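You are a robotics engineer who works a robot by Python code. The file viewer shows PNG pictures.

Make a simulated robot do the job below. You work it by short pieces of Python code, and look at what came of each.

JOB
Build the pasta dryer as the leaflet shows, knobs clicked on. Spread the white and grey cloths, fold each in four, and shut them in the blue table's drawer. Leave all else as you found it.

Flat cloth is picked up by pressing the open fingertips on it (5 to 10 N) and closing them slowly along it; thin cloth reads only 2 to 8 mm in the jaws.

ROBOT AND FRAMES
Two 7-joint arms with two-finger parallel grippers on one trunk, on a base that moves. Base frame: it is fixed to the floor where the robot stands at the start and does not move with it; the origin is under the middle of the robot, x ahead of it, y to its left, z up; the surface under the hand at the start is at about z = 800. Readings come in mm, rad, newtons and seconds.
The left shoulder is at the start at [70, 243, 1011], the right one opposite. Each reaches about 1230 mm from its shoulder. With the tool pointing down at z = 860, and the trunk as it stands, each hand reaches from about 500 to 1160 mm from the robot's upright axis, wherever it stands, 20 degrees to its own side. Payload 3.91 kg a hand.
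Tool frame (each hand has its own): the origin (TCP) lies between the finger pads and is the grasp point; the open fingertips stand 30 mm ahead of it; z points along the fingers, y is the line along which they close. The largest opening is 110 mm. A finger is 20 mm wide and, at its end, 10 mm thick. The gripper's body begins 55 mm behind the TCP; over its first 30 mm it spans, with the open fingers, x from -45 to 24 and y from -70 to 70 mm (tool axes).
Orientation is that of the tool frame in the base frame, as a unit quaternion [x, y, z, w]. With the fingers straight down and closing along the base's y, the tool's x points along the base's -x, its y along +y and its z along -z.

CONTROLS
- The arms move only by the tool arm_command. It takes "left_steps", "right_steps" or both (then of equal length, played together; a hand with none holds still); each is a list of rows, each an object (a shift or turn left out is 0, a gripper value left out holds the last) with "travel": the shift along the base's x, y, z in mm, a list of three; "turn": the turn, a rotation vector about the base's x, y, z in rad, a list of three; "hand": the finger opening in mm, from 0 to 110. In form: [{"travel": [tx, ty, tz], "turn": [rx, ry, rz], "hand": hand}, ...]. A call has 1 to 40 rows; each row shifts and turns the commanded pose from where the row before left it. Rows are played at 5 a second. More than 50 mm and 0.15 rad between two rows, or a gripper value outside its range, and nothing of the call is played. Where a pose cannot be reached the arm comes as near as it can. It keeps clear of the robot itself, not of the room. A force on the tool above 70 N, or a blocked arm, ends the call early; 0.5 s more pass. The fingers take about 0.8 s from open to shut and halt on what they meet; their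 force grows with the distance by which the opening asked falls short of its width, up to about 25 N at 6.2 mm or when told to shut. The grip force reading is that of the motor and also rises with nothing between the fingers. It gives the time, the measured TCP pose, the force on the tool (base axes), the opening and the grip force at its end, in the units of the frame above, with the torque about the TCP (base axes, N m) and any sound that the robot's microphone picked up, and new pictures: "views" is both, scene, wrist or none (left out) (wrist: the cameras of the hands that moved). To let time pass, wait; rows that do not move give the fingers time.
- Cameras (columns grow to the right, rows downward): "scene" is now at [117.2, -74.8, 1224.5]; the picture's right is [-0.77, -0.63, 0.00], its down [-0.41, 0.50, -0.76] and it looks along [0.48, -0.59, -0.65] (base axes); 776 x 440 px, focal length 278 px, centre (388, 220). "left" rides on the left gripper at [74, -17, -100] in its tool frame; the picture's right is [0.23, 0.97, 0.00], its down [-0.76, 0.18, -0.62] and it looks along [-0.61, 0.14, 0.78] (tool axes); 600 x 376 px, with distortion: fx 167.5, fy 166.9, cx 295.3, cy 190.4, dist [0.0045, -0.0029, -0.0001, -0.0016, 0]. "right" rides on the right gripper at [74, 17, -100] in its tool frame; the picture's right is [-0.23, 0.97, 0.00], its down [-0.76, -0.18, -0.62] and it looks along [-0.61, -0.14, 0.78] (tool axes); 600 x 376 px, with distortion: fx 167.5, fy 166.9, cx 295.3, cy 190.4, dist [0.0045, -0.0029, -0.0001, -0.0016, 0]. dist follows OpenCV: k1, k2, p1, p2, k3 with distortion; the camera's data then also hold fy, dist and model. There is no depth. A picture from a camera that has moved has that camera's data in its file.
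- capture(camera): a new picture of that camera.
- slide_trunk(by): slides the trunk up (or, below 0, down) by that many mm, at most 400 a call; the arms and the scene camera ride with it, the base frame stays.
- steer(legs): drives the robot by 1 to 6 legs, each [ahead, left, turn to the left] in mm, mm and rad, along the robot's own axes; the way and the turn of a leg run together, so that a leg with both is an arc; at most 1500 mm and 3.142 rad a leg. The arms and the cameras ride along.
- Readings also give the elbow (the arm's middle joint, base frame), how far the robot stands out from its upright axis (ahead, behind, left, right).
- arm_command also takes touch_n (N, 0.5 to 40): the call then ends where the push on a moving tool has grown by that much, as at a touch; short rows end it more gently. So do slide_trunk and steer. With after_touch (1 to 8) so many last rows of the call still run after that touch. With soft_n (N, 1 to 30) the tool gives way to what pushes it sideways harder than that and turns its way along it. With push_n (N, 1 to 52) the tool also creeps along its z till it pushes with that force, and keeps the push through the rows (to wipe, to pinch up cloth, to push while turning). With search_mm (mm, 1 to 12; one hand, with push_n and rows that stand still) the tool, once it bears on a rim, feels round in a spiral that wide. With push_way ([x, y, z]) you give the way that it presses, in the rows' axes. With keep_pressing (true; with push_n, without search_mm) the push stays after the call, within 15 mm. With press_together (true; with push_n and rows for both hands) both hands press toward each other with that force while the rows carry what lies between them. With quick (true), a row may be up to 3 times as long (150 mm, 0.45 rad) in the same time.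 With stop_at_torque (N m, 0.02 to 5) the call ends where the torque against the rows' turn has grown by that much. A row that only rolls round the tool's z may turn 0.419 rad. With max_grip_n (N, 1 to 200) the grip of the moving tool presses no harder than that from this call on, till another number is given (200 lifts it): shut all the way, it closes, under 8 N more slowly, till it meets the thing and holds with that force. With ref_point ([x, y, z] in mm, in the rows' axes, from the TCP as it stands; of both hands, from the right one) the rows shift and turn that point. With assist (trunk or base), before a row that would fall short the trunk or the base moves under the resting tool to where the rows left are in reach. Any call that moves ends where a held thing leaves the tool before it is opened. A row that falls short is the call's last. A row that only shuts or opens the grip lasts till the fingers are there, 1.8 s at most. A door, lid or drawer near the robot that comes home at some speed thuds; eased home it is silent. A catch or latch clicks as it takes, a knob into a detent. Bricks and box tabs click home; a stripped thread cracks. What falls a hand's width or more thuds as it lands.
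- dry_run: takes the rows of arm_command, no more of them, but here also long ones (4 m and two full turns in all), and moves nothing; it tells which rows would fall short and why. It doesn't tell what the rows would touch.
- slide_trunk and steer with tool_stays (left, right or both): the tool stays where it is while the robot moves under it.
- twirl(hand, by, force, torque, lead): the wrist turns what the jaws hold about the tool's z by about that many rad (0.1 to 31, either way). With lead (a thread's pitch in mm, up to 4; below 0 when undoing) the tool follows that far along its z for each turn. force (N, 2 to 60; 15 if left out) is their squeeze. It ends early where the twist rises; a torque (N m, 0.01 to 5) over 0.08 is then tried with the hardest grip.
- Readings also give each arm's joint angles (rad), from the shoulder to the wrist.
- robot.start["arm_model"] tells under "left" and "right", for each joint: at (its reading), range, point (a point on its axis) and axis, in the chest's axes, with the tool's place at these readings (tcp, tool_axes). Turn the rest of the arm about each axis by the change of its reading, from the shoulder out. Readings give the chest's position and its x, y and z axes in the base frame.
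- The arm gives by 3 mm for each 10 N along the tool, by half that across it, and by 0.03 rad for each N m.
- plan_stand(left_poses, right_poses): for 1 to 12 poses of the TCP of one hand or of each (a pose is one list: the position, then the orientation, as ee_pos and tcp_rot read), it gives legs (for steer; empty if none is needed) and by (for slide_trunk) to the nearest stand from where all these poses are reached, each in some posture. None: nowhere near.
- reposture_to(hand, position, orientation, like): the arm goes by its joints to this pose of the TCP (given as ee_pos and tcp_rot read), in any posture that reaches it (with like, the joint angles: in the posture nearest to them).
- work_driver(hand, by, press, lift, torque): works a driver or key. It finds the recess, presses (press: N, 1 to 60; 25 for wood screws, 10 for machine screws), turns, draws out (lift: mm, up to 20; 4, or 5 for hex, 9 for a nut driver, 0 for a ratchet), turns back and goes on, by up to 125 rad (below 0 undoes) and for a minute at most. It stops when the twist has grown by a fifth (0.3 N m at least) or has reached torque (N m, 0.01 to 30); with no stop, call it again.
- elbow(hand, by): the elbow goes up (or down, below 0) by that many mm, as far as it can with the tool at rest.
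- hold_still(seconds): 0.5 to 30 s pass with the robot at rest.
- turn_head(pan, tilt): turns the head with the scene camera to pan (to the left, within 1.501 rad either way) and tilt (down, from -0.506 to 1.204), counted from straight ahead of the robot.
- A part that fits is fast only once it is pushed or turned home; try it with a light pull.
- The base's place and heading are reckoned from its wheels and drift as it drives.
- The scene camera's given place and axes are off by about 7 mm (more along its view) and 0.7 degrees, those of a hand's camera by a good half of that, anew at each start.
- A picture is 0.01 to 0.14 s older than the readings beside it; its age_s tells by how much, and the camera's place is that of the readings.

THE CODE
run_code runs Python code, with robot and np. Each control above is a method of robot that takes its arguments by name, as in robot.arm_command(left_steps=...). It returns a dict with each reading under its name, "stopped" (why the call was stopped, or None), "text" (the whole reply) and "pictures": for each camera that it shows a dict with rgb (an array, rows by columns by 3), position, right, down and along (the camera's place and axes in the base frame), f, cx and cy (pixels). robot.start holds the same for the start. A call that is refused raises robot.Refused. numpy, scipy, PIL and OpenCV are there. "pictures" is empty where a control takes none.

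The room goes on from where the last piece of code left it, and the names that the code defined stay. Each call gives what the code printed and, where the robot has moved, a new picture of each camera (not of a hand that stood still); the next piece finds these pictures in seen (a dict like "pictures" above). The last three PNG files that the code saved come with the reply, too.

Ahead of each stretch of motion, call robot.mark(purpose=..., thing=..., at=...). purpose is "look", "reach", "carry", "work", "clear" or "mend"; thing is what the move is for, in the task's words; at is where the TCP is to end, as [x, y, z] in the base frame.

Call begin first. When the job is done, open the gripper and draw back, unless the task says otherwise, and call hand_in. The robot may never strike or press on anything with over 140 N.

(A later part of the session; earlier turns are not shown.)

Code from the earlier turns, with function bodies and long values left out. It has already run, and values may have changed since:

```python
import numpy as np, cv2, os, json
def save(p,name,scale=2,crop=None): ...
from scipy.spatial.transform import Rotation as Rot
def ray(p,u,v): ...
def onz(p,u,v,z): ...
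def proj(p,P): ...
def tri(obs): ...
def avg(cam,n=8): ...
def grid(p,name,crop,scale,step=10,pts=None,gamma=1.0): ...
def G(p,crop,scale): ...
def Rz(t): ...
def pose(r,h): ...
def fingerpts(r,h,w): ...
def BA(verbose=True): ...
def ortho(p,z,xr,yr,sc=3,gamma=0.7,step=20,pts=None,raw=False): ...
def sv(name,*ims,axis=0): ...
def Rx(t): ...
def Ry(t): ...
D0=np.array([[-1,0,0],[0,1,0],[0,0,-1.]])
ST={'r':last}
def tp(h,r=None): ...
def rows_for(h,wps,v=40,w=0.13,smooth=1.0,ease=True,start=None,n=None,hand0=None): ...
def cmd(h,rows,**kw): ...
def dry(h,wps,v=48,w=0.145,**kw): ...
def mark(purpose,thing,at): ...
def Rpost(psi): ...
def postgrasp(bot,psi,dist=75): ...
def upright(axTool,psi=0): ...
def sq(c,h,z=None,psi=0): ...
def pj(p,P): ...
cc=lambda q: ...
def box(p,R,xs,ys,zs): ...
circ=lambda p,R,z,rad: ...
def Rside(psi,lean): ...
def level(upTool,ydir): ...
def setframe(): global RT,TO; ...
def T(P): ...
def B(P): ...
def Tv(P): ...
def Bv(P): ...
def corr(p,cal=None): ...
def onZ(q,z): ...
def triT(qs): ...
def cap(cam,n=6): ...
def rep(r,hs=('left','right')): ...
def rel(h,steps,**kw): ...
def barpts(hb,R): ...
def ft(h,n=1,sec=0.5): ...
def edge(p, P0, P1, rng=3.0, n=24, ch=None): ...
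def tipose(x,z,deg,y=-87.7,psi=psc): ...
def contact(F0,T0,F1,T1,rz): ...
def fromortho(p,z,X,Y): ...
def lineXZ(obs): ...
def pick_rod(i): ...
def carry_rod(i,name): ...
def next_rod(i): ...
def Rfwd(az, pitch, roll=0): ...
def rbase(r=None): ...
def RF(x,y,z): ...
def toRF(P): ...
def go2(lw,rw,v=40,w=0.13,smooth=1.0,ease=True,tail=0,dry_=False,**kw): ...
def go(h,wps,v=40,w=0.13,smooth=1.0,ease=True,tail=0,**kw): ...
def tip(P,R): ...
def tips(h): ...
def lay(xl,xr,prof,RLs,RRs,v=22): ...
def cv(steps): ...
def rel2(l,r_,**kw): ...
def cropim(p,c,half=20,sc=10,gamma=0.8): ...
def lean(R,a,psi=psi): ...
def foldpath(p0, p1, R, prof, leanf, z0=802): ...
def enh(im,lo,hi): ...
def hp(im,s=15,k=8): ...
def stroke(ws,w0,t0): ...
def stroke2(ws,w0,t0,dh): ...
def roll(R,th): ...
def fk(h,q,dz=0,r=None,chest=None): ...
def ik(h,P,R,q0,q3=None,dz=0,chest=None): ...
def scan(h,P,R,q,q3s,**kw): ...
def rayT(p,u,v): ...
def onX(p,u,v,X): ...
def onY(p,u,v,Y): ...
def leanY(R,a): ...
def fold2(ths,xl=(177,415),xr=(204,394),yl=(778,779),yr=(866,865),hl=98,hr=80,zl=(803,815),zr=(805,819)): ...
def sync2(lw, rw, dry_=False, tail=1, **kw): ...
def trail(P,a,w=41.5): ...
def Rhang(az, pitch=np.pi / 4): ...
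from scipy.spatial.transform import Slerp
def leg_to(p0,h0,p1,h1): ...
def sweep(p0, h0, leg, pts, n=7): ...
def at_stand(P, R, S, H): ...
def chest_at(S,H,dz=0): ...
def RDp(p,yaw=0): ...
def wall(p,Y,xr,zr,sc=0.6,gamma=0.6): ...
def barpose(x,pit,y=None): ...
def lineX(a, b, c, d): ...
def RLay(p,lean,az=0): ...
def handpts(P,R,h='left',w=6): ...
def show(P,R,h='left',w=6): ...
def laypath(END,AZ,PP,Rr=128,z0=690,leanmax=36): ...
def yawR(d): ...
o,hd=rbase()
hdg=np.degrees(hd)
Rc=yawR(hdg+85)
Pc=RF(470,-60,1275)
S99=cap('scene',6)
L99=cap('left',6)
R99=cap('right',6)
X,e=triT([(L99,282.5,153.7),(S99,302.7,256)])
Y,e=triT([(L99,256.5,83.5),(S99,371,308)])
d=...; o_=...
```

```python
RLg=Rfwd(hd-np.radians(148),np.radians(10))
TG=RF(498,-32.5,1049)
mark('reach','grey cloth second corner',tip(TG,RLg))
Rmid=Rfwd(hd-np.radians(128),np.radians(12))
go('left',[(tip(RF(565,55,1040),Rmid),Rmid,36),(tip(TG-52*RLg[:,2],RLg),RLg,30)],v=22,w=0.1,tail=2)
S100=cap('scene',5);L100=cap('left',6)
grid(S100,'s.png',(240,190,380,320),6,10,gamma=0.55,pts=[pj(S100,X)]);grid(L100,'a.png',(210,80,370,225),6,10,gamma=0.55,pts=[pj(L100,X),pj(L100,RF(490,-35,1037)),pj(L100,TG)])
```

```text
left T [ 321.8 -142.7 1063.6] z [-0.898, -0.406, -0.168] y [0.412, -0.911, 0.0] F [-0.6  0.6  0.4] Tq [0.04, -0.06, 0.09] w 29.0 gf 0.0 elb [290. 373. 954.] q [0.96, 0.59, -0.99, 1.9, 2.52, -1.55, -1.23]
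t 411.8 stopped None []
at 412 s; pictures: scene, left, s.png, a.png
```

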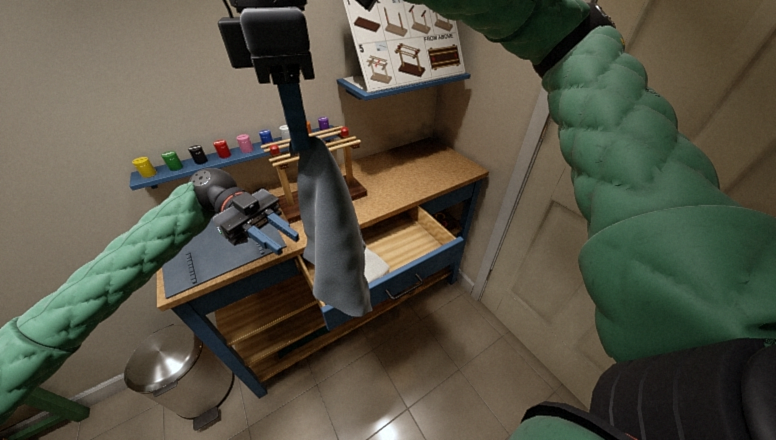

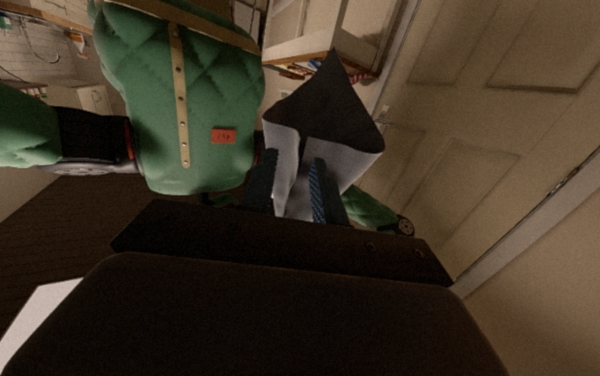

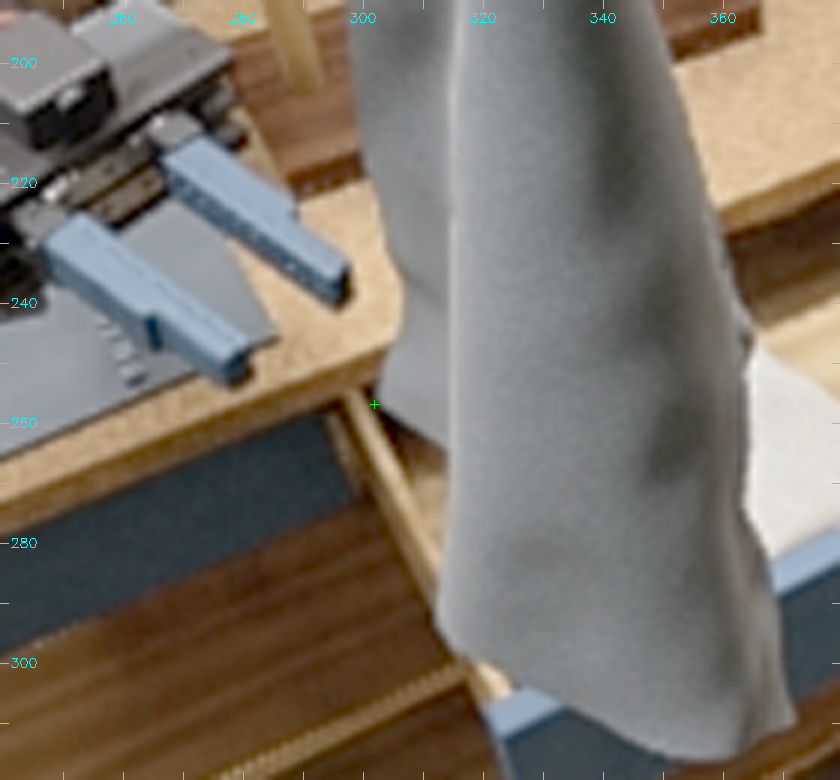

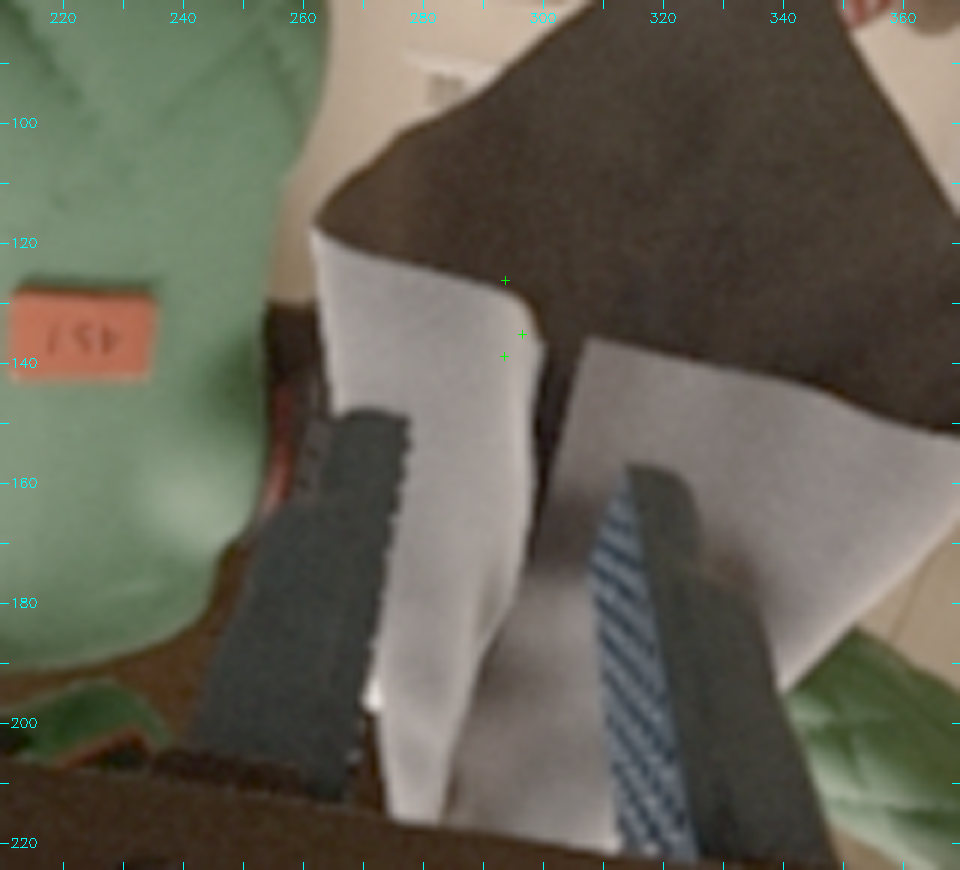

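```python
X2,e=triT([(L99,282.5,153.7),(S100,302.7,256),(L100,299.7,137.5)]);print(toRF(X2),e)
loc=lambda P:(RLg.T@(P-TG)).round(1)
print('wanted',loc(X2))
o_,d=rayT(L100,307.5,135.7)
for t in range(170,260,10): print(t,loc(o_+d*t),pj(L99,o_+d*t).round(1))
o_,d=rayT(L100,294,128)
for t in range(170,230,10): print('bend',t,loc(o_+d*t),pj(L99,o_+d*t).round(1))
o_,d=rayT(L100,340,142.5)
for t in range(170,260,10): print('other edge',t,loc(o_+d*t),pj(L99,o_+d*t).round(1))
```

```text
[ 515.3  -25.3 1041.8] [array([0.5, 0.6]), array([ 0.6, -0.1]), array([-1., -1.])]
wanted [ 10.3   3.  -17. ]
170 [ 15.3  10.5 -23.1] [289.3 153.2]
180 [ 12.   12.  -13.8] [285.2 152.5]
190 [ 8.7 13.5 -4.5] [281.3 151.8]
200 [ 5.4 15.   4.8] [277.6 151.2]
210 [ 2.1 16.4 14.1] [274.1 150.6]
220 [-1.2 17.9 23.5] [270.6 150. ]
230 [-4.5 19.4 32.8] [267.4 149.4]
240 [-7.9 20.9 42.1] [264.2 148.9]
250 [-11.2  22.4  51.4] [261.2 148.4]
bend 170 [ 18.6  -3.6 -20.4] [283.5 150.7]
bend 180 [ 15.5  -2.9 -10.9] [279.1 149.8]
bend 190 [12.4 -2.3 -1.4] [274.8 149.1]
bend 200 [ 9.3 -1.6  8.1] [270.7 148.3]
bend 210 [ 6.2 -0.9 17.5] [266.8 147.6]
bend 220 [ 3.  -0.3 27. ] [263.  146.9]
other edge 170 [ 18.4  41.1 -30.1] [302.8 153. ]
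other edge 180 [ 15.3  44.4 -21.2] [299.4 152.4]
other edge 190 [ 12.1  47.7 -12.3] [296.3 151.8]
other edge 200 [ 9.  50.9 -3.4] [293.3 151.2]
other edge 210 [ 5.9 54.2  5.6] [290.4 150.6]
other edge 220 [ 2.8 57.5 14.5] [287.6 150.1]
other edge 230 [-0.4 60.8 23.4] [285.  149.6]
other edge 240 [-3.5 64.1 32.3] [282.5 149.1]
other edge 250 [-6.6 67.4 41.2] [280.  148.6]
at 412 s; pictures: none, as the robot has not moved
```

```python
TG2=TG+RLg@np.array([1.0,1.0,3.0])
go('left',[(tip(TG2-20*RLg[:,2],RLg),RLg,26),(tip(TG2,RLg),RLg,22)],v=14,tail=1)
L101=cap('left',3)
rel('left',[{'hand':0},{},{},{}])
L102=cap('left',4);S102=cap('scene',4)
grid(L101,'a.png',(240,100,360,215),6,10,gamma=0.55);grid(L102,'b.png',(240,100,360,215),6,10,gamma=0.55);grid(S102,'s.png',(240,190,380,320),5,10,gamma=0.55)
```

```text
left T [ 273.3 -164.5 1052.4] z [-0.899, -0.405, -0.166] y [0.41, -0.912, -0.002] F [-0.4  0.7  0.3] Tq [0.03, -0.04, 0.11] w 23.0 gf 0.1 elb [285. 366. 939.] q [0.93, 0.57, -1.02, 1.99, 2.48, -1.47, -1.21]
t 413.2 stopped None []
left T [ 273.  -165.1 1052.5] z [-0.897, -0.405, -0.178] y [0.412, -0.911, 0.001] F [-0.4  0.6  0.3] Tq [0.01, -0.05, 0.09] w 2.0 gf 24.7 elb [286. 367. 941.] q [0.93, 0.57, -1.02, 1.99, 2.47, -1.47, -1.21]
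t 414.5 stopped None []
at 415 s; pictures: scene, left, a.png, b.png, s.png
```

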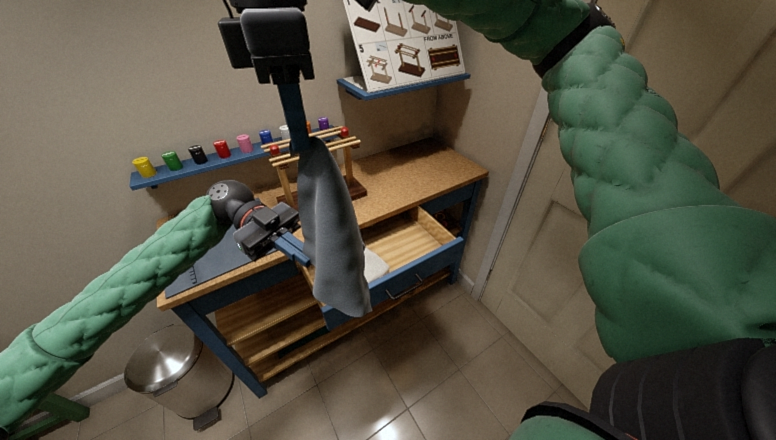

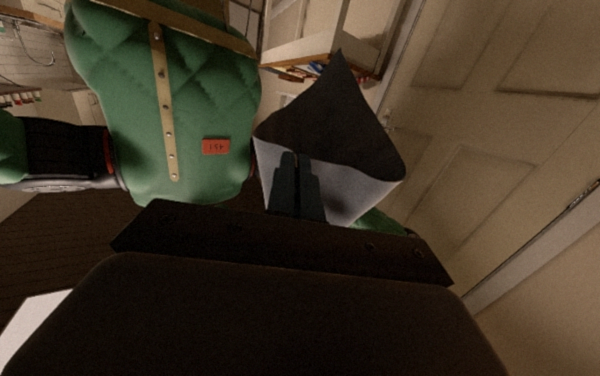

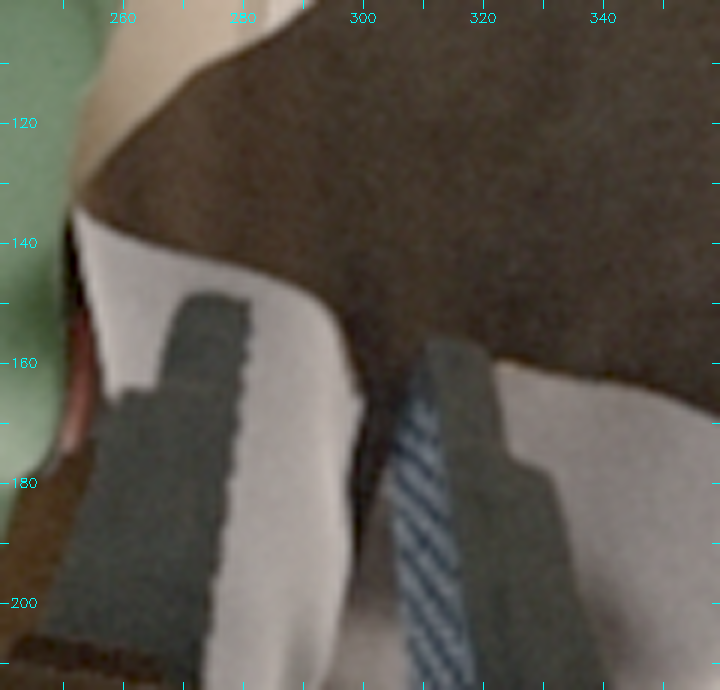

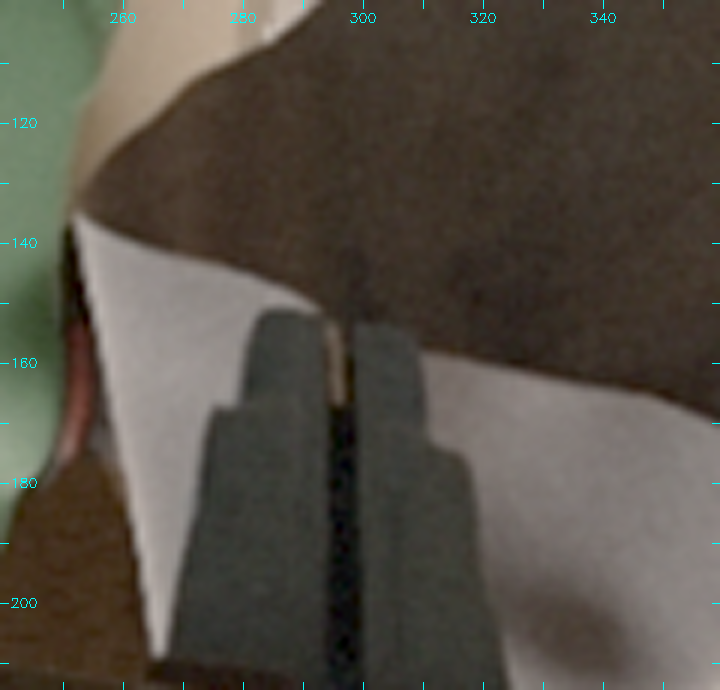

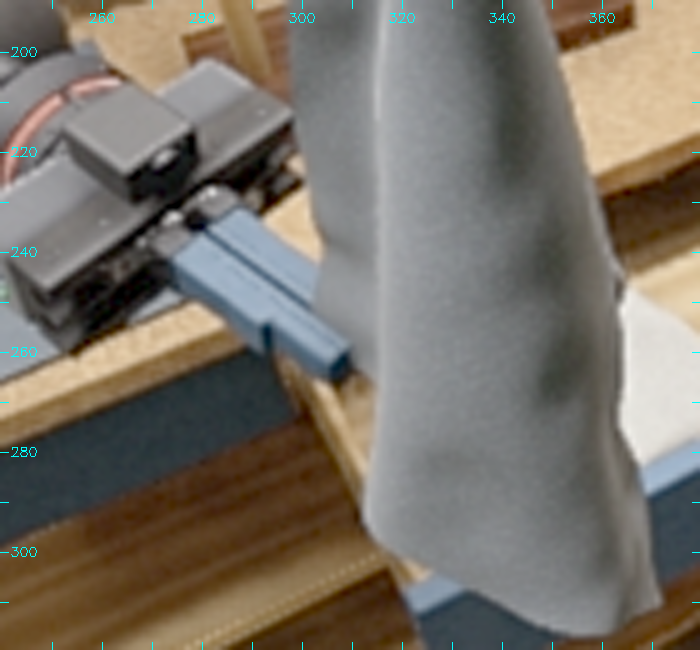

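```python
def Lp(P,az,pit): R=Rfwd(hd+np.radians(az),np.radians(pit));return (tip(RF(*P),R),R)
def Rp(P,y): R=yawR(hdg+y);return (tip(RF(*P),R),R)
lw=[Lp((508,-22,1068),-130,25),Lp((518,-15,1100),-103,52),Lp((521,-30,1135),-83,76),Lp((521,-45,1155),-75,90)]
rw=[Rp((485,-95,1265),72),Rp((520,-170,1232),48),Rp((558,-225,1185),27),Rp((576,-252,1155),15)]
for a,b in zip(lw,rw): print(np.linalg.norm(a[0]+30*a[1][:,2]-b[0]-30*b[1][:,2]))
def dense(wps,h,n):
    p,R=tp(h);P=np.array([p]+[w[0] for w in wps]);Rs=Rot.from_matrix([R]+[w[1] for w in wps]);k=np.arange(len(P))
    from scipy.interpolate import CubicSpline
    wt=np.ones(n);wt[0]=wt[-1]=0.5;t=np.cumsum(wt)/wt.sum()*(len(P)-1);t[-1]=len(P)-1
    Pi=CubicSpline(k,P,bc_type='natural')(t);Ri=Slerp(k,Rs)(t).as_matrix()
    return [(Pi[i],Ri[i]) for i in range(n)]
a=dense(lw,'left',22);b=dense(rw,'right',22)
print([int(np.linalg.norm(x[0]+30*x[1][:,2]-y[0]-30*y[1][:,2])) for x,y in zip(a,b)])
mark('work','grey cloth spread',rw[-1][0])
sync2(a,b,tail=3)
o0,h0=rbase();SG=np.array([2.,198,0]);HG=1.309
leg=leg_to(o0,h0,SG,HG);print(leg,ST['r']['stands out'])
sweep(o0,h0,leg,{'R':toRF(tips('right')),'Re':toRF(T(ST['r']['right_elbow'])),'L':toRF(tips('left')),'Le':toRF(T(ST['r']['left_elbow']))})
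```

```text
211.34568838753253
203.60009823180343
204.68023842081092
214.18216545735083
[228, 225, 222, 218, 214, 210, 207, 205, 204, 203, 203, 203, 202, 202, 203, 204, 205, 207, 208, 210, 213, 214]
left T [ 269.7 -189.3 1185.3] z [-0.006, -0.005, -1.0] y [0.992, 0.124, -0.007] F [ 0.1 -0.3  0.1] Tq [0.05, 0.0, -0.04] w 2.0 gf 25.0 elb [ 379.  296. 1300.] q [1.74, 0.46, -1.36, 2.18, 1.86, -1.7, 0.44]
right T [ 296.3 -401.9 1184.8] z [-0.004, -0.003, -1.0] y [-0.132, 0.991, -0.002] F [-0.4  0.4  0.2] Tq [-0.08, -0.06, 0.04] w 2.5 gf 25.0 elb [  31. -812. 1264.] q [1.74, 1.04, -1.37, 2.24, -1.3, 1.79, -2.18]
t 420.5 stopped None []
[386.1103600939246, 101.79980539806041, 1.4449999999999998] [660.0, 270.0, 530.0, 780.0]
0.0 [-241.0, -75.0] {'R': [296, -402, 1155], 'Re': [31, -812, 1264], 'L': [270, -190, 1155], 'Le': [379, 296, 1300]}
0.17 [-176.0, -59.0] {'R': [423, -249, 1155], 'Re': [263, -709, 1264], 'L': [347, -49, 1155], 'Le': [337, 449, 1300]}
0.33 [-118.0, -28.0] {'R': [510, -69, 1155], 'Re': [465, -555, 1264], 'L': [388, 107, 1155], 'Le': [260, 587, 1300]}
0.5 [-68.0, 16.0] {'R': [551, 125, 1155], 'Re': [623, -357, 1264], 'L': [391, 267, 1155], 'Le': [152, 704, 1300]}
0.67 [-30.0, 70.0] {'R': [545, 324, 1155], 'Re': [730, -127, 1264], 'L': [355, 424, 1155], 'Le': [19, 791, 1300]}
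0.83 [-6.0, 132.0] {'R': [491, 516, 1155], 'Re': [779, 122, 1264], 'L': [283, 568, 1155], 'Le': [-130, 844, 1300]}
1.0 [2.0, 198.0] {'R': [394, 690, 1155], 'Re': [767, 375, 1264], 'L': [179, 690, 1155], 'Le': [-288, 859, 1300]}
at 421 s; pictures: scene, right, left
```

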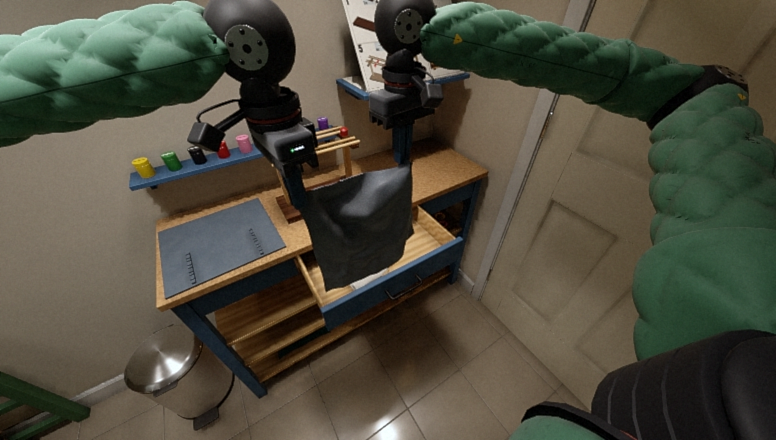

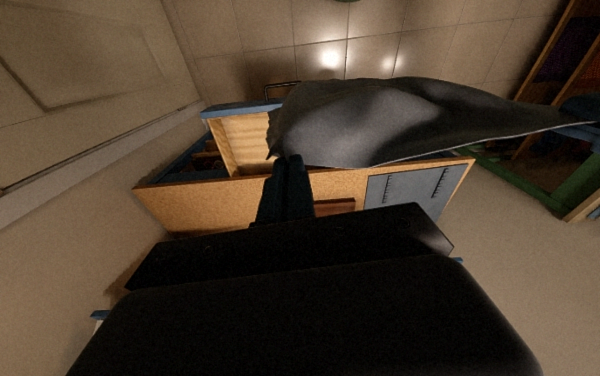

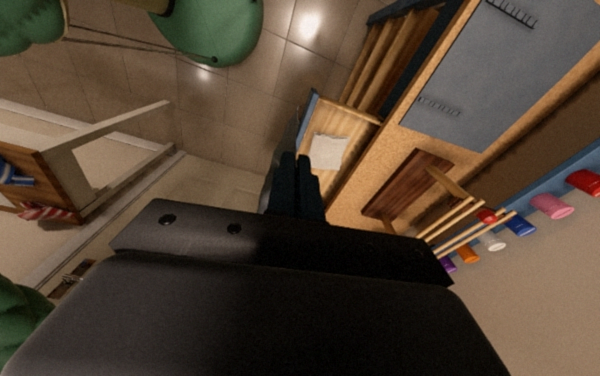

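```python
mark('carry','grey cloth',[394,690,1185])
r=robot.steer(legs=[leg]);ST['r']=r;rep(r);print(rbase())
r=robot.turn_head(pan=-0.1,tilt=0.72);ST['r']=r
S103=cap('scene',5);R103=cap('right',4);L103=cap('left',4)
sv('a.png',ortho(S103,802,(-50,950),(700,1400),0.8,step=50),ortho(L103,802,(-50,950),(700,1400),0.8,step=50),axis=1)
grid(S103,'s.png',(280,120,520,340),4,10,gamma=0.6)
```

```text
left T [ 169.4  688.3 1184.7] z [0.005, -0.009, -1.0] y [-0.014, 1.0, -0.009] F [0.2 0.  0.1] Tq [0.01, 0.03, -0.03] w 2.0 gf 24.7 elb [-301.  850. 1300.] q [1.74, 0.47, -1.36, 2.18, 1.86, -1.7, 0.44]
right T [ 383.5  690.8 1185.1] z [0.004, -0.005, -1.0] y [-1.0, -0.018, -0.003] F [-0.2 -0.   0. ] Tq [0.01, -0.05, -0.02] w 2.5 gf 25.3 elb [ 762.  381. 1264.] q [1.74, 1.04, -1.37, 2.24, -1.29, 1.79, -2.18]
t 425.5 stopped None ['cut short: leg 1']
(array([ -0.4, 195.9,   0. ]), 1.329)
at 428 s; pictures: scene, right, left, a.png, s.png
```

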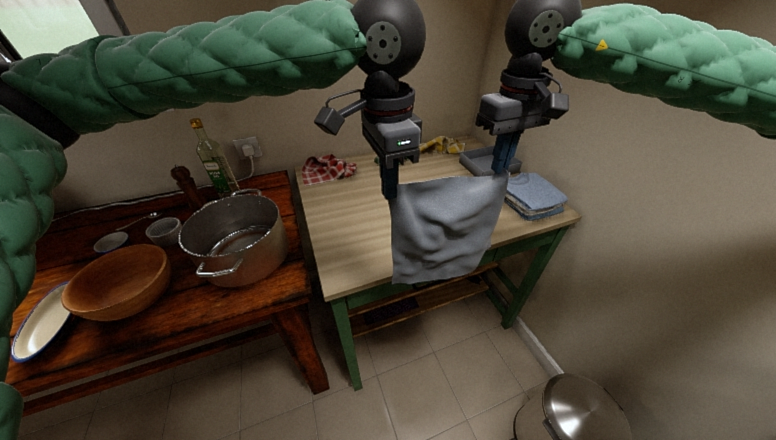

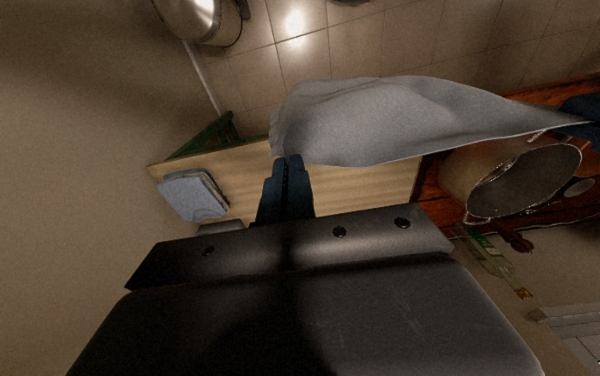

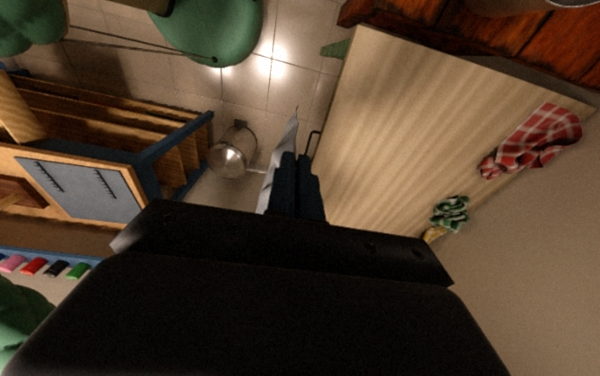

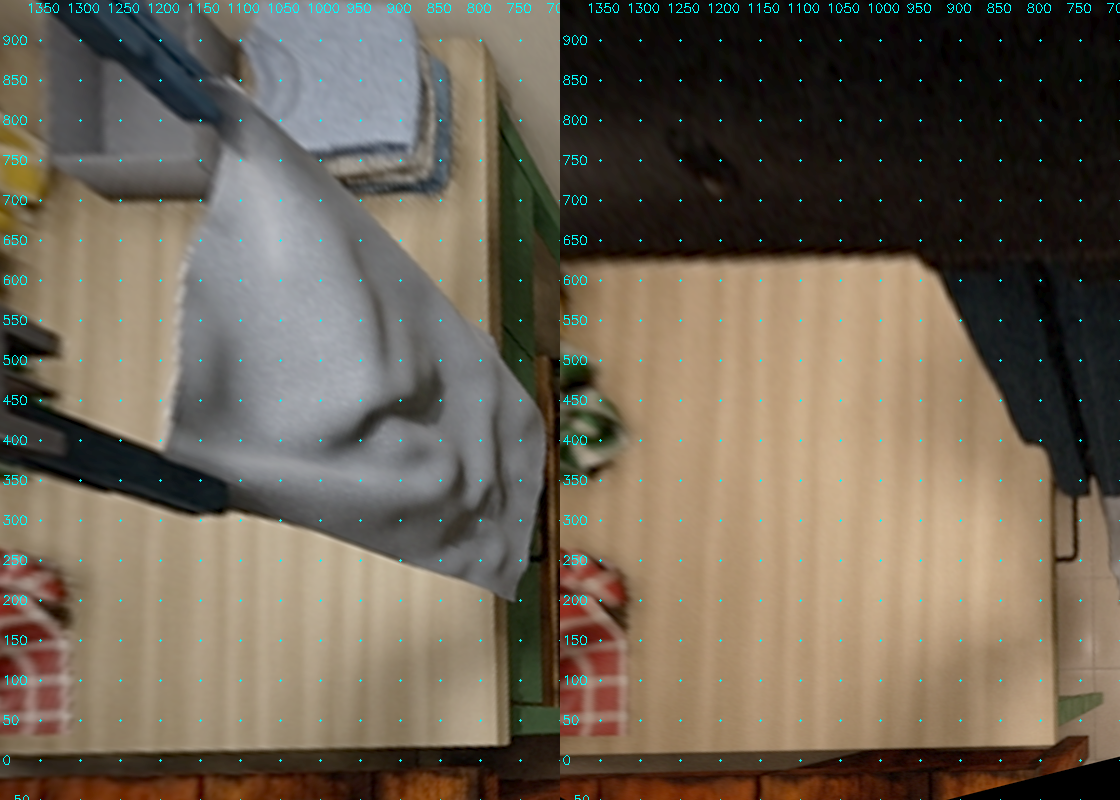

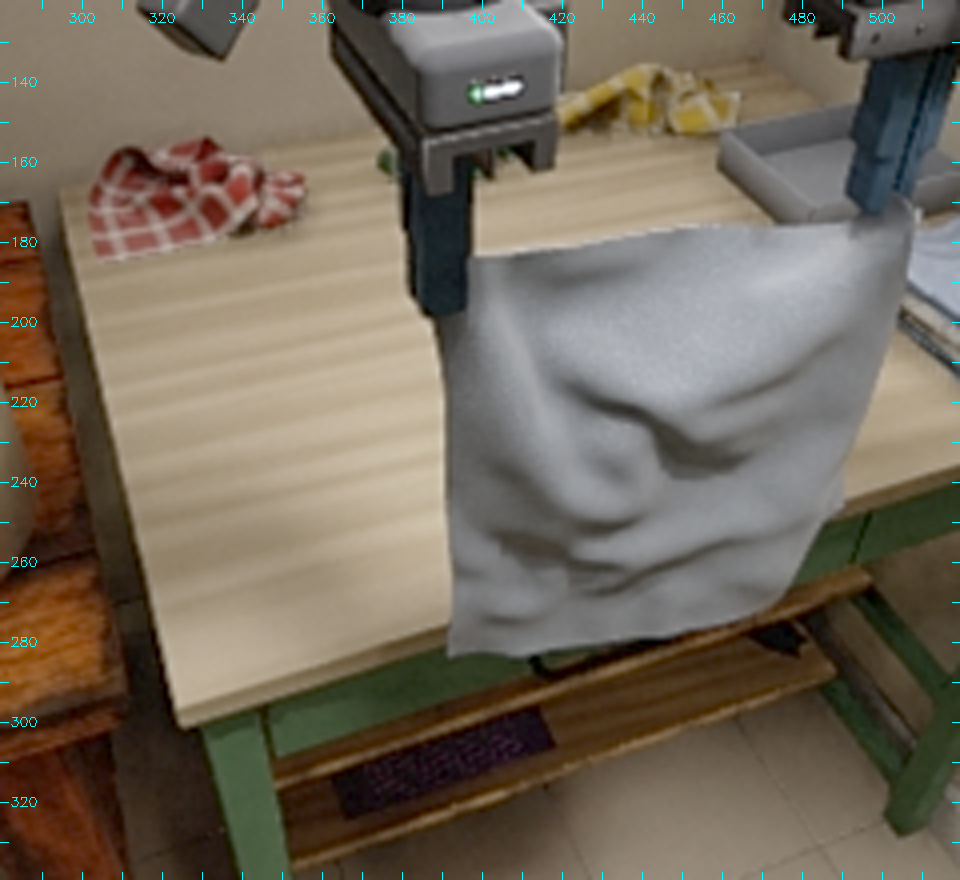

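```python
RRg=yawR(90)
prof=[(735,1015),(820,997),(900,955),(970,890),(1025,835),(1062,812)]
mark('work','grey cloth spread',[392,1062,842])
lay(170,392,prof,D0,RRg)
S104=cap('scene',5);R104=cap('right',4);L104=cap('left',4)
sv('a.png',ortho(S104,802,(100,500),(740,1160),2.2,step=20,gamma=0.6))
```

```text
left T [ 169.5 1061.7  841.7] z [-0.002, 0.004, -1.0] y [-0.001, 1.0, 0.004] F [ 0.2 -0.3  0.3] Tq [0.05, 0.03, -0.05] w 2.0 gf 24.9 elb [-288.  853. 1121.] q [1.4, 0.44, -1.62, 1.42, 1.42, -1.42, -0.33]
right T [ 390.6 1062.9  841.5] z [0.003, -0.002, -1.0] y [-1.0, 0.003, -0.003] F [-0.4 -0.3  0.3] Tq [0.04, -0.09, -0.02] w 2.5 gf 25.3 elb [ 604.  607. 1118.] q [1.39, 0.53, -1.58, 1.3, -1.71, 1.43, -2.61]
t 433.9 stopped None []
at 434 s; pictures: scene, right, left, a.png
```

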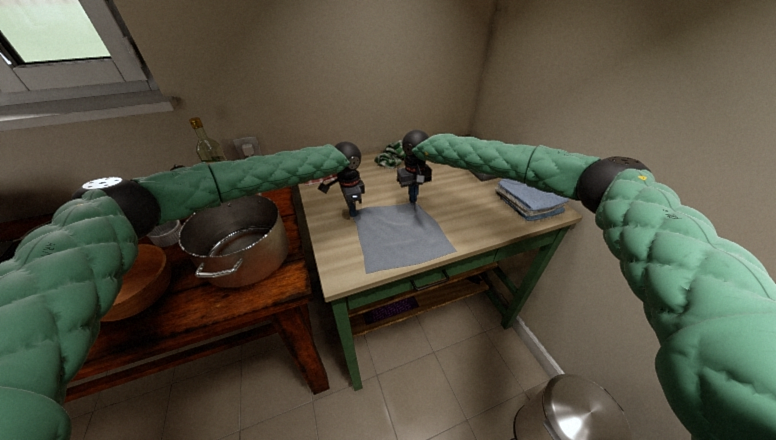

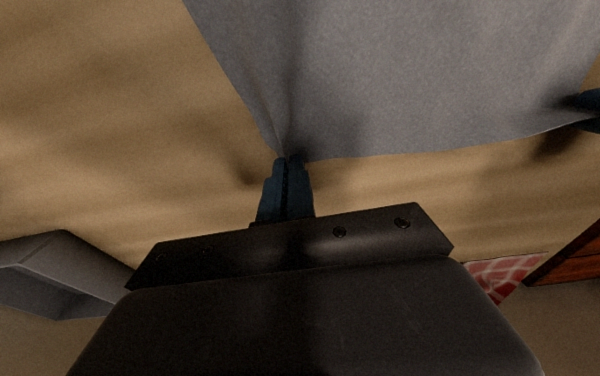

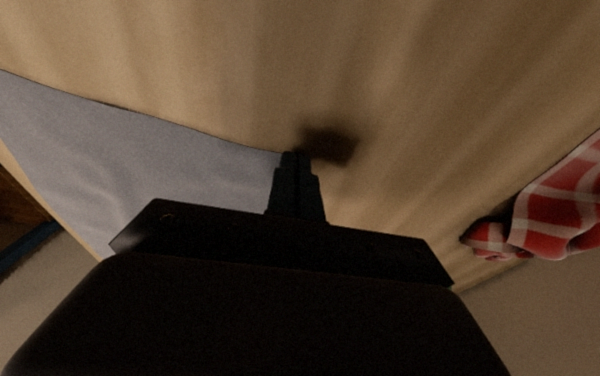

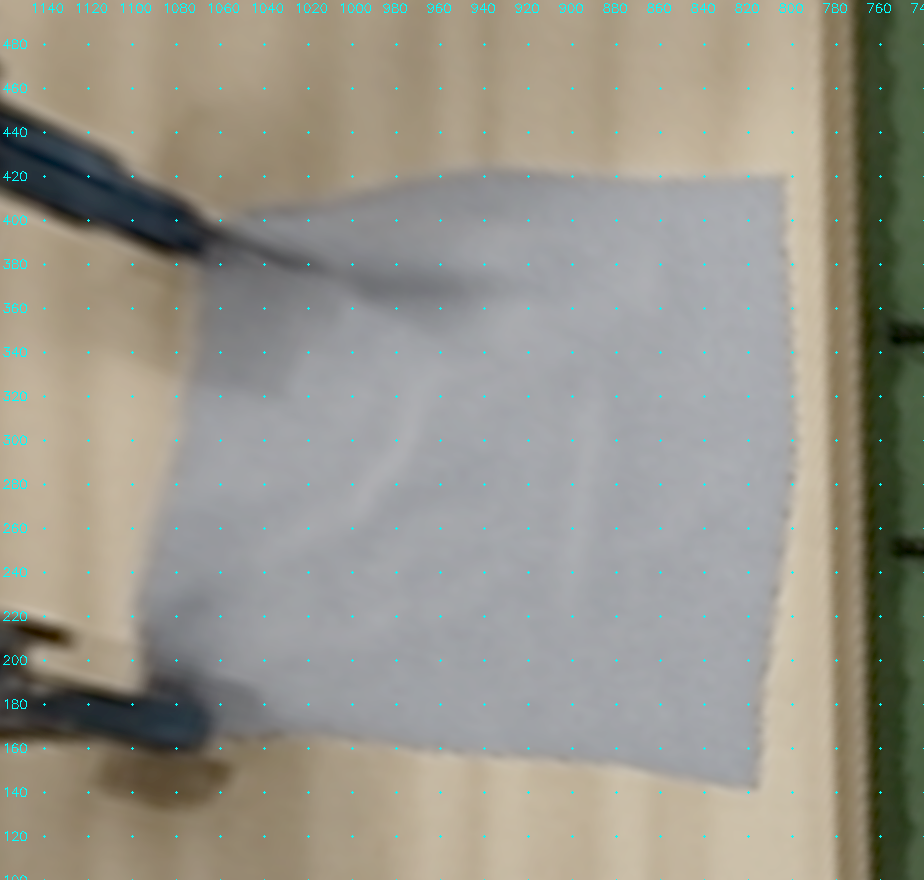

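```python
mark('clear','grey cloth (spread)',[412,950,895])
rl=[{'travel':[-1,2,-4]},{'travel':[-1,2,-3]},{'travel':[0,6,0],'hand':30},{'travel':[0,6,0],'hand':60},{'travel':[0,0,2]},{'travel':[0,0,14]},{'travel':[0,-4,22]}]
rr=[{'travel':[3,1,-4]},{'travel':[3,1,-3.5]},{'travel':[8,0,0],'hand':30},{'travel':[8,0,0],'hand':60},{'travel':[0,0,2]},{'travel':[0,0,14]},{'travel':[0,-4,22]}]
rel2(rl,rr)
RLp=yawR(-3);RRp=yawR(-3)
go2([(tip([172,1020,870],RLp),RLp,50),(tip([171,955,862],RLp),RLp,40)],[(tip([412,1010,872],RLp),yawR(50),50),(tip([412,942,862],RRp),RRp,40)],v=30,w=0.14,tail=1)
S105=cap('scene',6);R105=cap('right',6);L105=cap('left',6)
sv('a.png',ortho(S105,802,(100,470),(770,1130),2.4,step=20,gamma=0.6))
sv('b.png',ortho(L105,802,(120,260),(780,1120),3,step=20,gamma=0.6),ortho(R105,802,(320,460),(780,1120),3,step=20,gamma=0.6))
```

```text
left T [ 167.6 1074.3  873.7] z [-0.002, -0.0, -1.0] y [0.001, 1.0, -0.0] F [ 0.4 -0.   0.3] Tq [0.02, 0.06, -0.01] w 60.0 gf 0.2 elb [-288.  855. 1138.] q [1.44, 0.44, -1.62, 1.4, 1.46, -1.45, -0.35]
right T [ 413.5 1060.5  873. ] z [0.002, 0.003, -1.0] y [-1.0, 0.003, -0.002] F [-0.  -0.3  0.1] Tq [0.05, -0.03, 0.0] w 59.5 gf 0.1 elb [ 619.  597. 1132.] q [1.42, 0.56, -1.57, 1.32, -1.69, 1.45, -2.63]
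t 436.5 stopped None []
left T [171.4 954.9 891.2] z [-0.002, 0.004, -1.0] y [0.051, 0.999, 0.004] F [0.4 0.1 0.1] Tq [0.01, 0.08, -0.01] w 41.0 gf 0.1 elb [-321.  850. 1143.] q [1.44, 0.51, -1.62, 1.71, 1.43, -1.47, -0.16]
right T [411.8 941.7 891.5] z [-0.004, 0.004, -1.0] y [0.051, 0.999, 0.003] F [-0.1 -0.5  0.3] Tq [0.07, -0.03, 0.0] w 40.5 gf 0.2 elb [ 689.  517. 1127.] q [1.37, 0.76, -1.51, 1.68, -1.73, 1.5, -0.85]
t 440.1 stopped None []
at 440 s; pictures: scene, right, left, a.png, b.png
```

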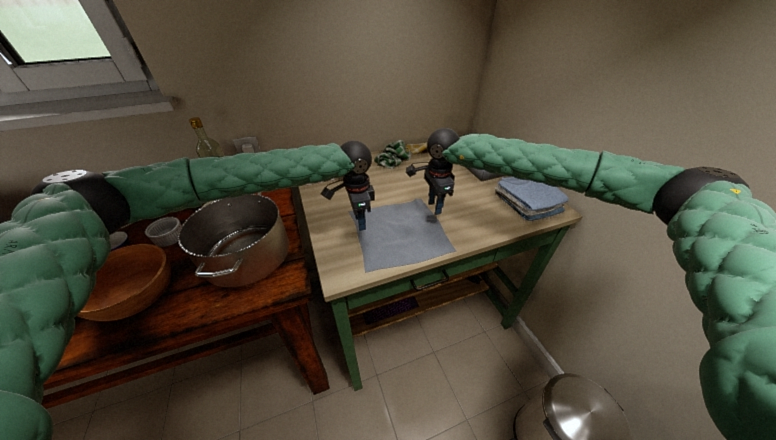

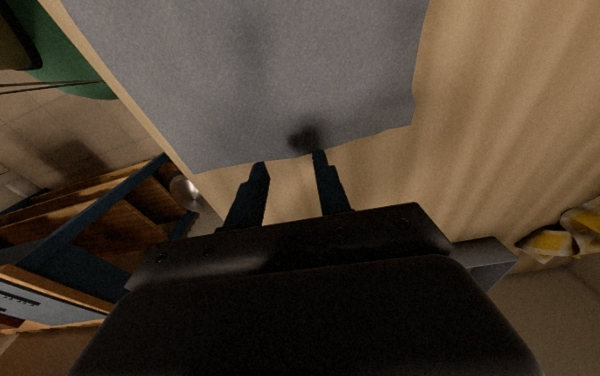

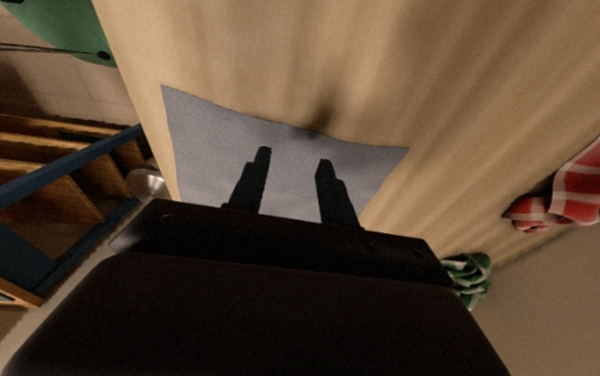

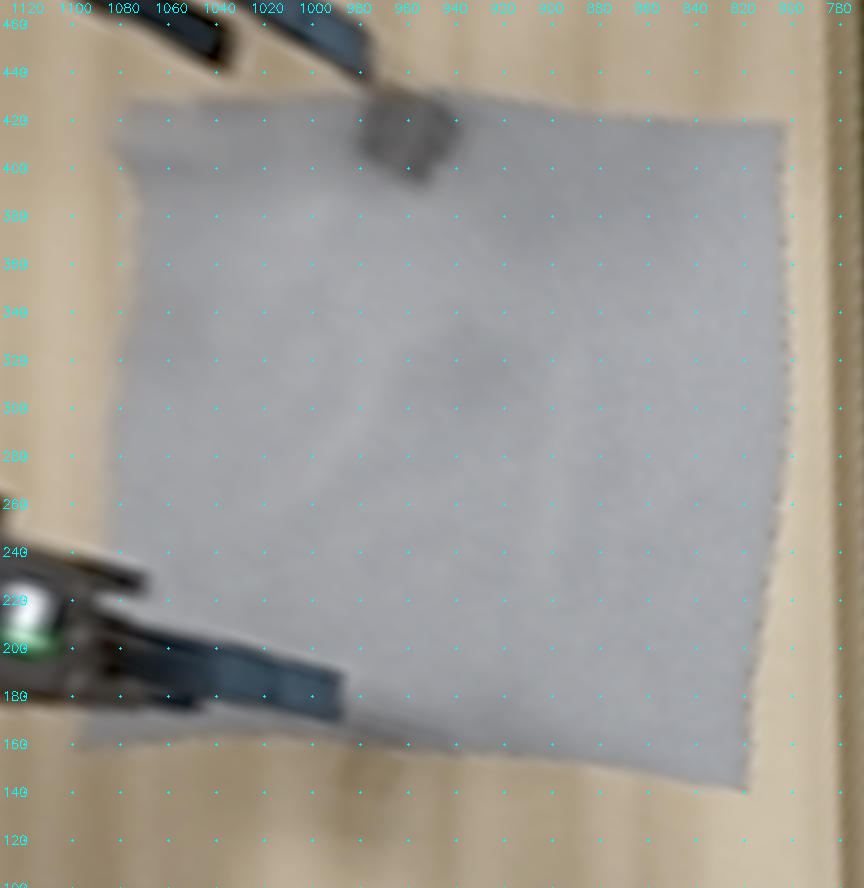

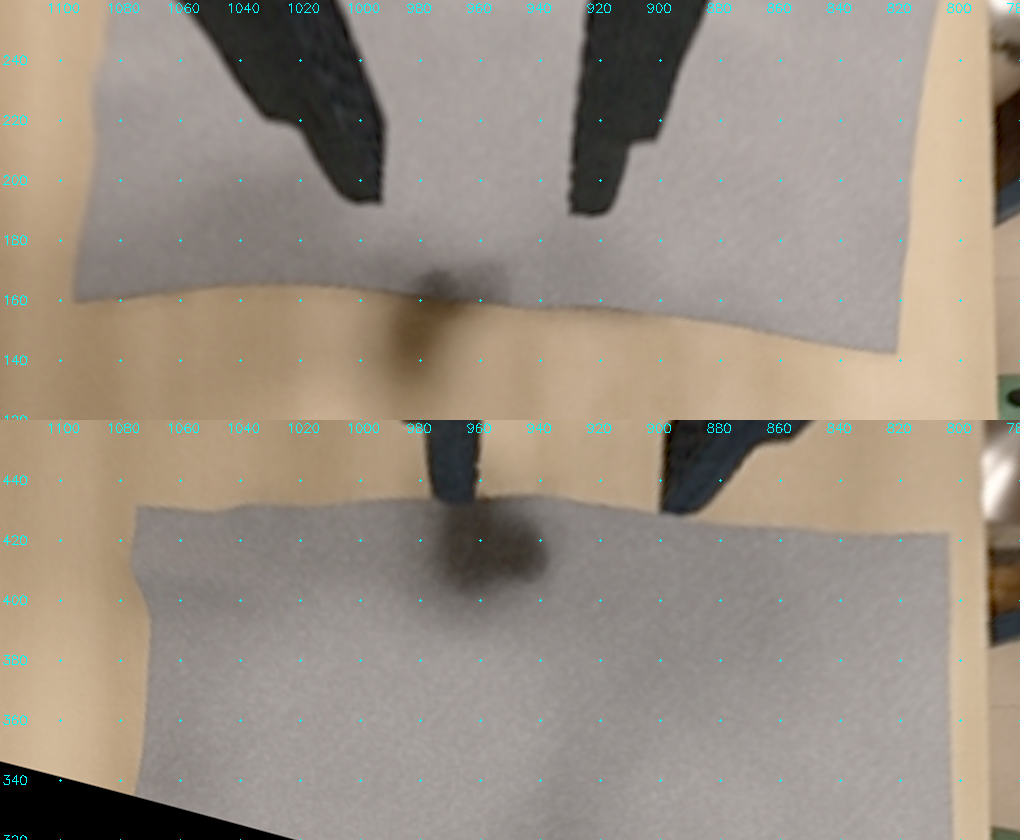

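```python
RLp=yawR(-4);RRp=yawR(-4)
mark('reach','grey cloth side edges',[421,940,833])
go2([(tip([171,957,808],RLp),RLp,40)],[(tip([421,940,808],RRp),RRp,40)],v=22)
rel2([{}]*5,[{}]*5,push_n=7)
st=[{'hand':w} for w in(35,30,25,20,15,10,0)]+[{},{},{}]
rel2(st,st,push_n=7)
S106=cap('scene',4);R106=cap('right',3);L106=cap('left',3)
sv('a.png',ortho(S106,802,(100,470),(770,1130),2.0,step=20,gamma=0.6))
grid(L106,'b.png',(200,90,400,220),4,20,gamma=0.5)
```

```text
left T [170.6 957.8 837.8] z [0.004, 0.0, -1.0] y [0.069, 0.998, 0.001] F [0.4 0.2 0.4] Tq [-0.02, 0.07, -0.02] w 41.0 gf 0.0 elb [-319.  847. 1113.] q [1.38, 0.5, -1.64, 1.67, 1.38, -1.42, -0.2]
right T [420.7 940.  837.7] z [0.0, -0.002, -1.0] y [0.069, 0.998, -0.002] F [-0.4 -0.4  0.4] Tq [0.05, -0.09, 0.01] w 40.5 gf 0.1 elb [ 686.  513. 1104.] q [1.32, 0.76, -1.53, 1.64, -1.77, 1.45, -0.85]
t 441.4 stopped None []
left T [171.  957.2 831.9] z [0.004, 0.0, -1.0] y [0.069, 0.998, 0.001] F [ 0.3 -0.2  6.3] Tq [0.03, 0.07, -0.01] w 38.0 gf 0.3 elb [-316.  846. 1109.] q [1.38, 0.5, -1.64, 1.67, 1.38, -1.42, -0.2]
right T [421.1 940.3 831.7] z [-0.002, -0.0, -1.0] y [0.067, 0.998, -0.0] F [-1.2 -0.8  7.8] Tq [0.08, -0.1, 0.0] w 39.2 gf 0.0 elb [ 685.  513. 1100.] q [1.31, 0.75, -1.53, 1.63, -1.78, 1.44, -0.86]
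t 442.9 stopped None []
left T [171.2 957.4 831.9] z [0.006, -0.001, -1.0] y [0.069, 0.998, -0.001] F [ 0.1 -0.3  7.8] Tq [0.02, 0.11, -0.01] w 2.8 gf 9.0 elb [-317.  846. 1107.] q [1.37, 0.5, -1.64, 1.67, 1.37, -1.42, -0.2]
right T [420.8 940.5 831.8] z [0.004, 0.002, -1.0] y [0.067, 0.998, 0.003] F [ 0.3 -0.8  6.5] Tq [0.0, -0.09, 0.01] w 2.8 gf 12.0 elb [ 684.  514. 1100.] q [1.31, 0.75, -1.53, 1.63, -1.78, 1.44, -0.86]
t 451.3 stopped None []
at 451 s; pictures: scene, right, left, a.png, b.png
```

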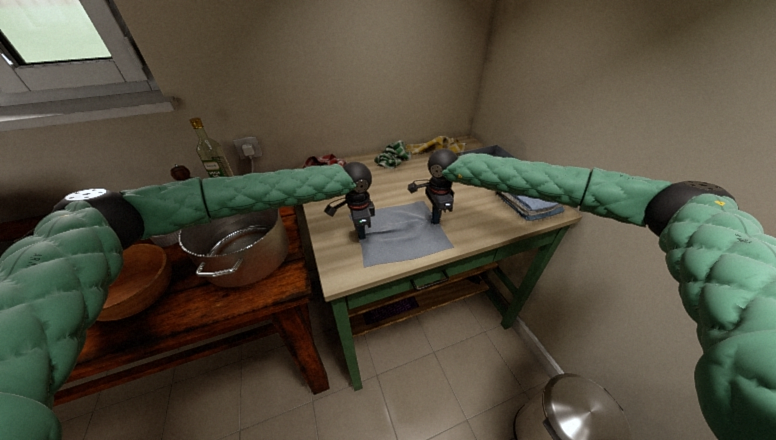

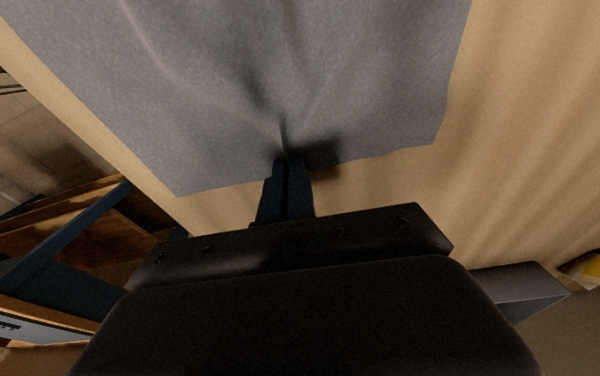

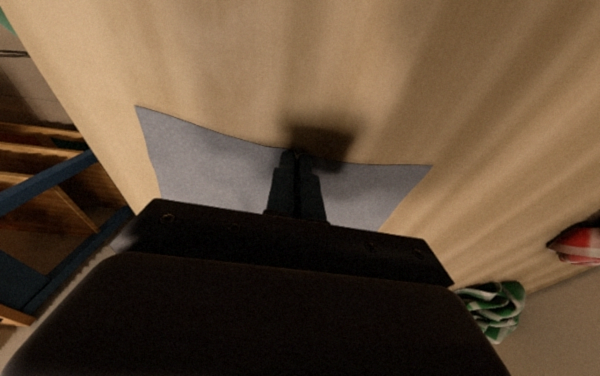

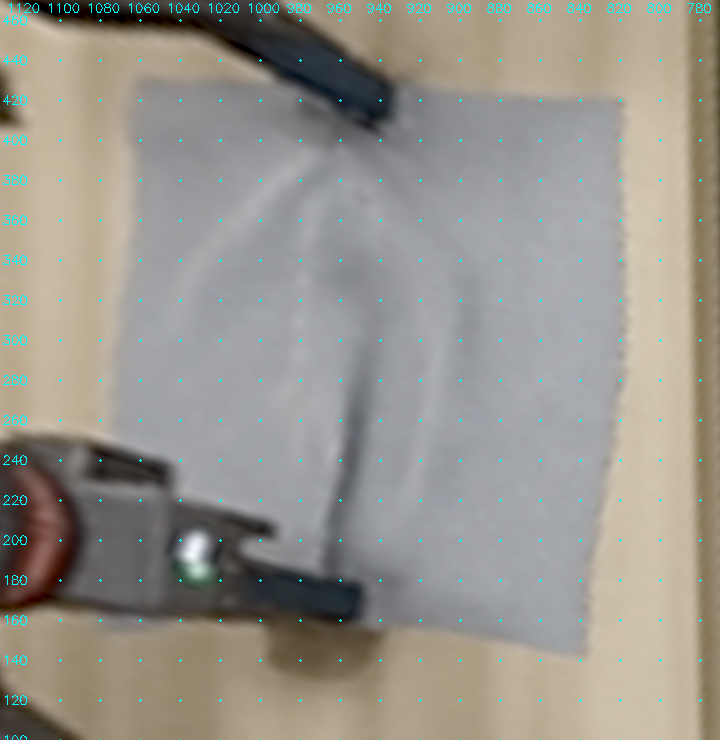

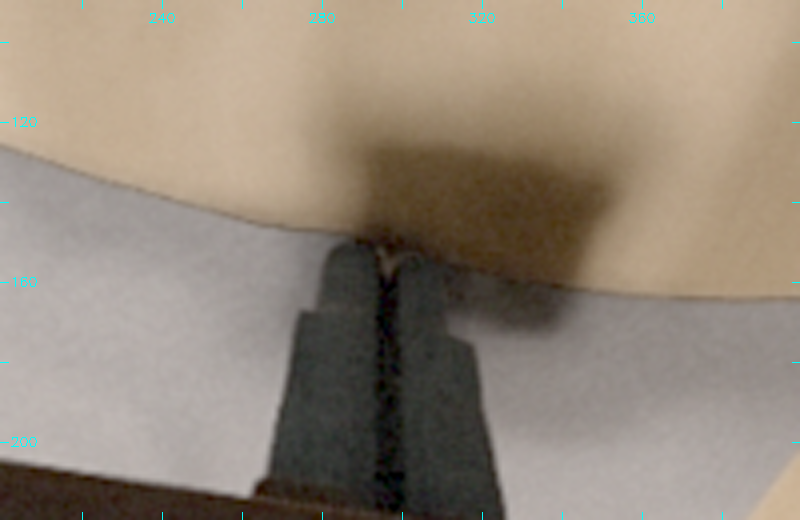

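```python
def pair(prof,xl=171.5,xr=420.5):
    lw=[];rw=[]
    for y,z,skew,ln in prof:
        R=Rx(-np.radians(ln))@yawR(-4*skew)
        lw.append((tip([xl,y+8.5*skew,z],R),R));rw.append((tip([xr,y-8.5*skew,z],R),R))
    return lw,rw
mark('work','grey cloth first fold',[420,866,842])
p1=[(949,825,1,0),(945,880,1,0),(925,935,0.8,0),(865,962,0.4,0),(795,955,0,0),(762,925,0,0)]
p2=[(764,885,0,0),(800,868,0,8),(835,843,0,18),(866,815,0,30)]
a,b=pair(p1+p2);go2(a,b,v=30,dry_=True)
a,b=pair(p1);go2(a,b,v=24,tail=3)
S107=cap('scene',4);R107=cap('right',3);L107=cap('left',3)
grid(S107,'s.png',(320,170,520,320),5,10,gamma=0.6)
grid(L107,'b.png',(200,60,400,220),4,20,gamma=0.5)
```

```text
18 every row is in reach
left T [170.4 763.1 952.4] z [0.001, -0.008, -1.0] y [0.005, 1.0, -0.008] F [0.5 0.2 0.5] Tq [-0.02, 0.07, -0.01] w 2.8 gf 9.6 elb [-326.  851. 1156.] q [1.47, 0.52, -1.58, 2.11, 1.46, -1.56, 0.26]
right T [421.1 761.6 951.6] z [-0.005, -0.007, -1.0] y [0.003, 1.0, -0.007] F [-0.5 -0.3  0.2] Tq [0.04, -0.09, 0.01] w 2.8 gf 11.8 elb [ 760.  388. 1153.] q [1.38, 1.03, -1.47, 2.11, -1.68, 1.57, -0.74]
t 455.0 stopped None []
at 457 s; pictures: scene, right, left, s.png, b.png
```

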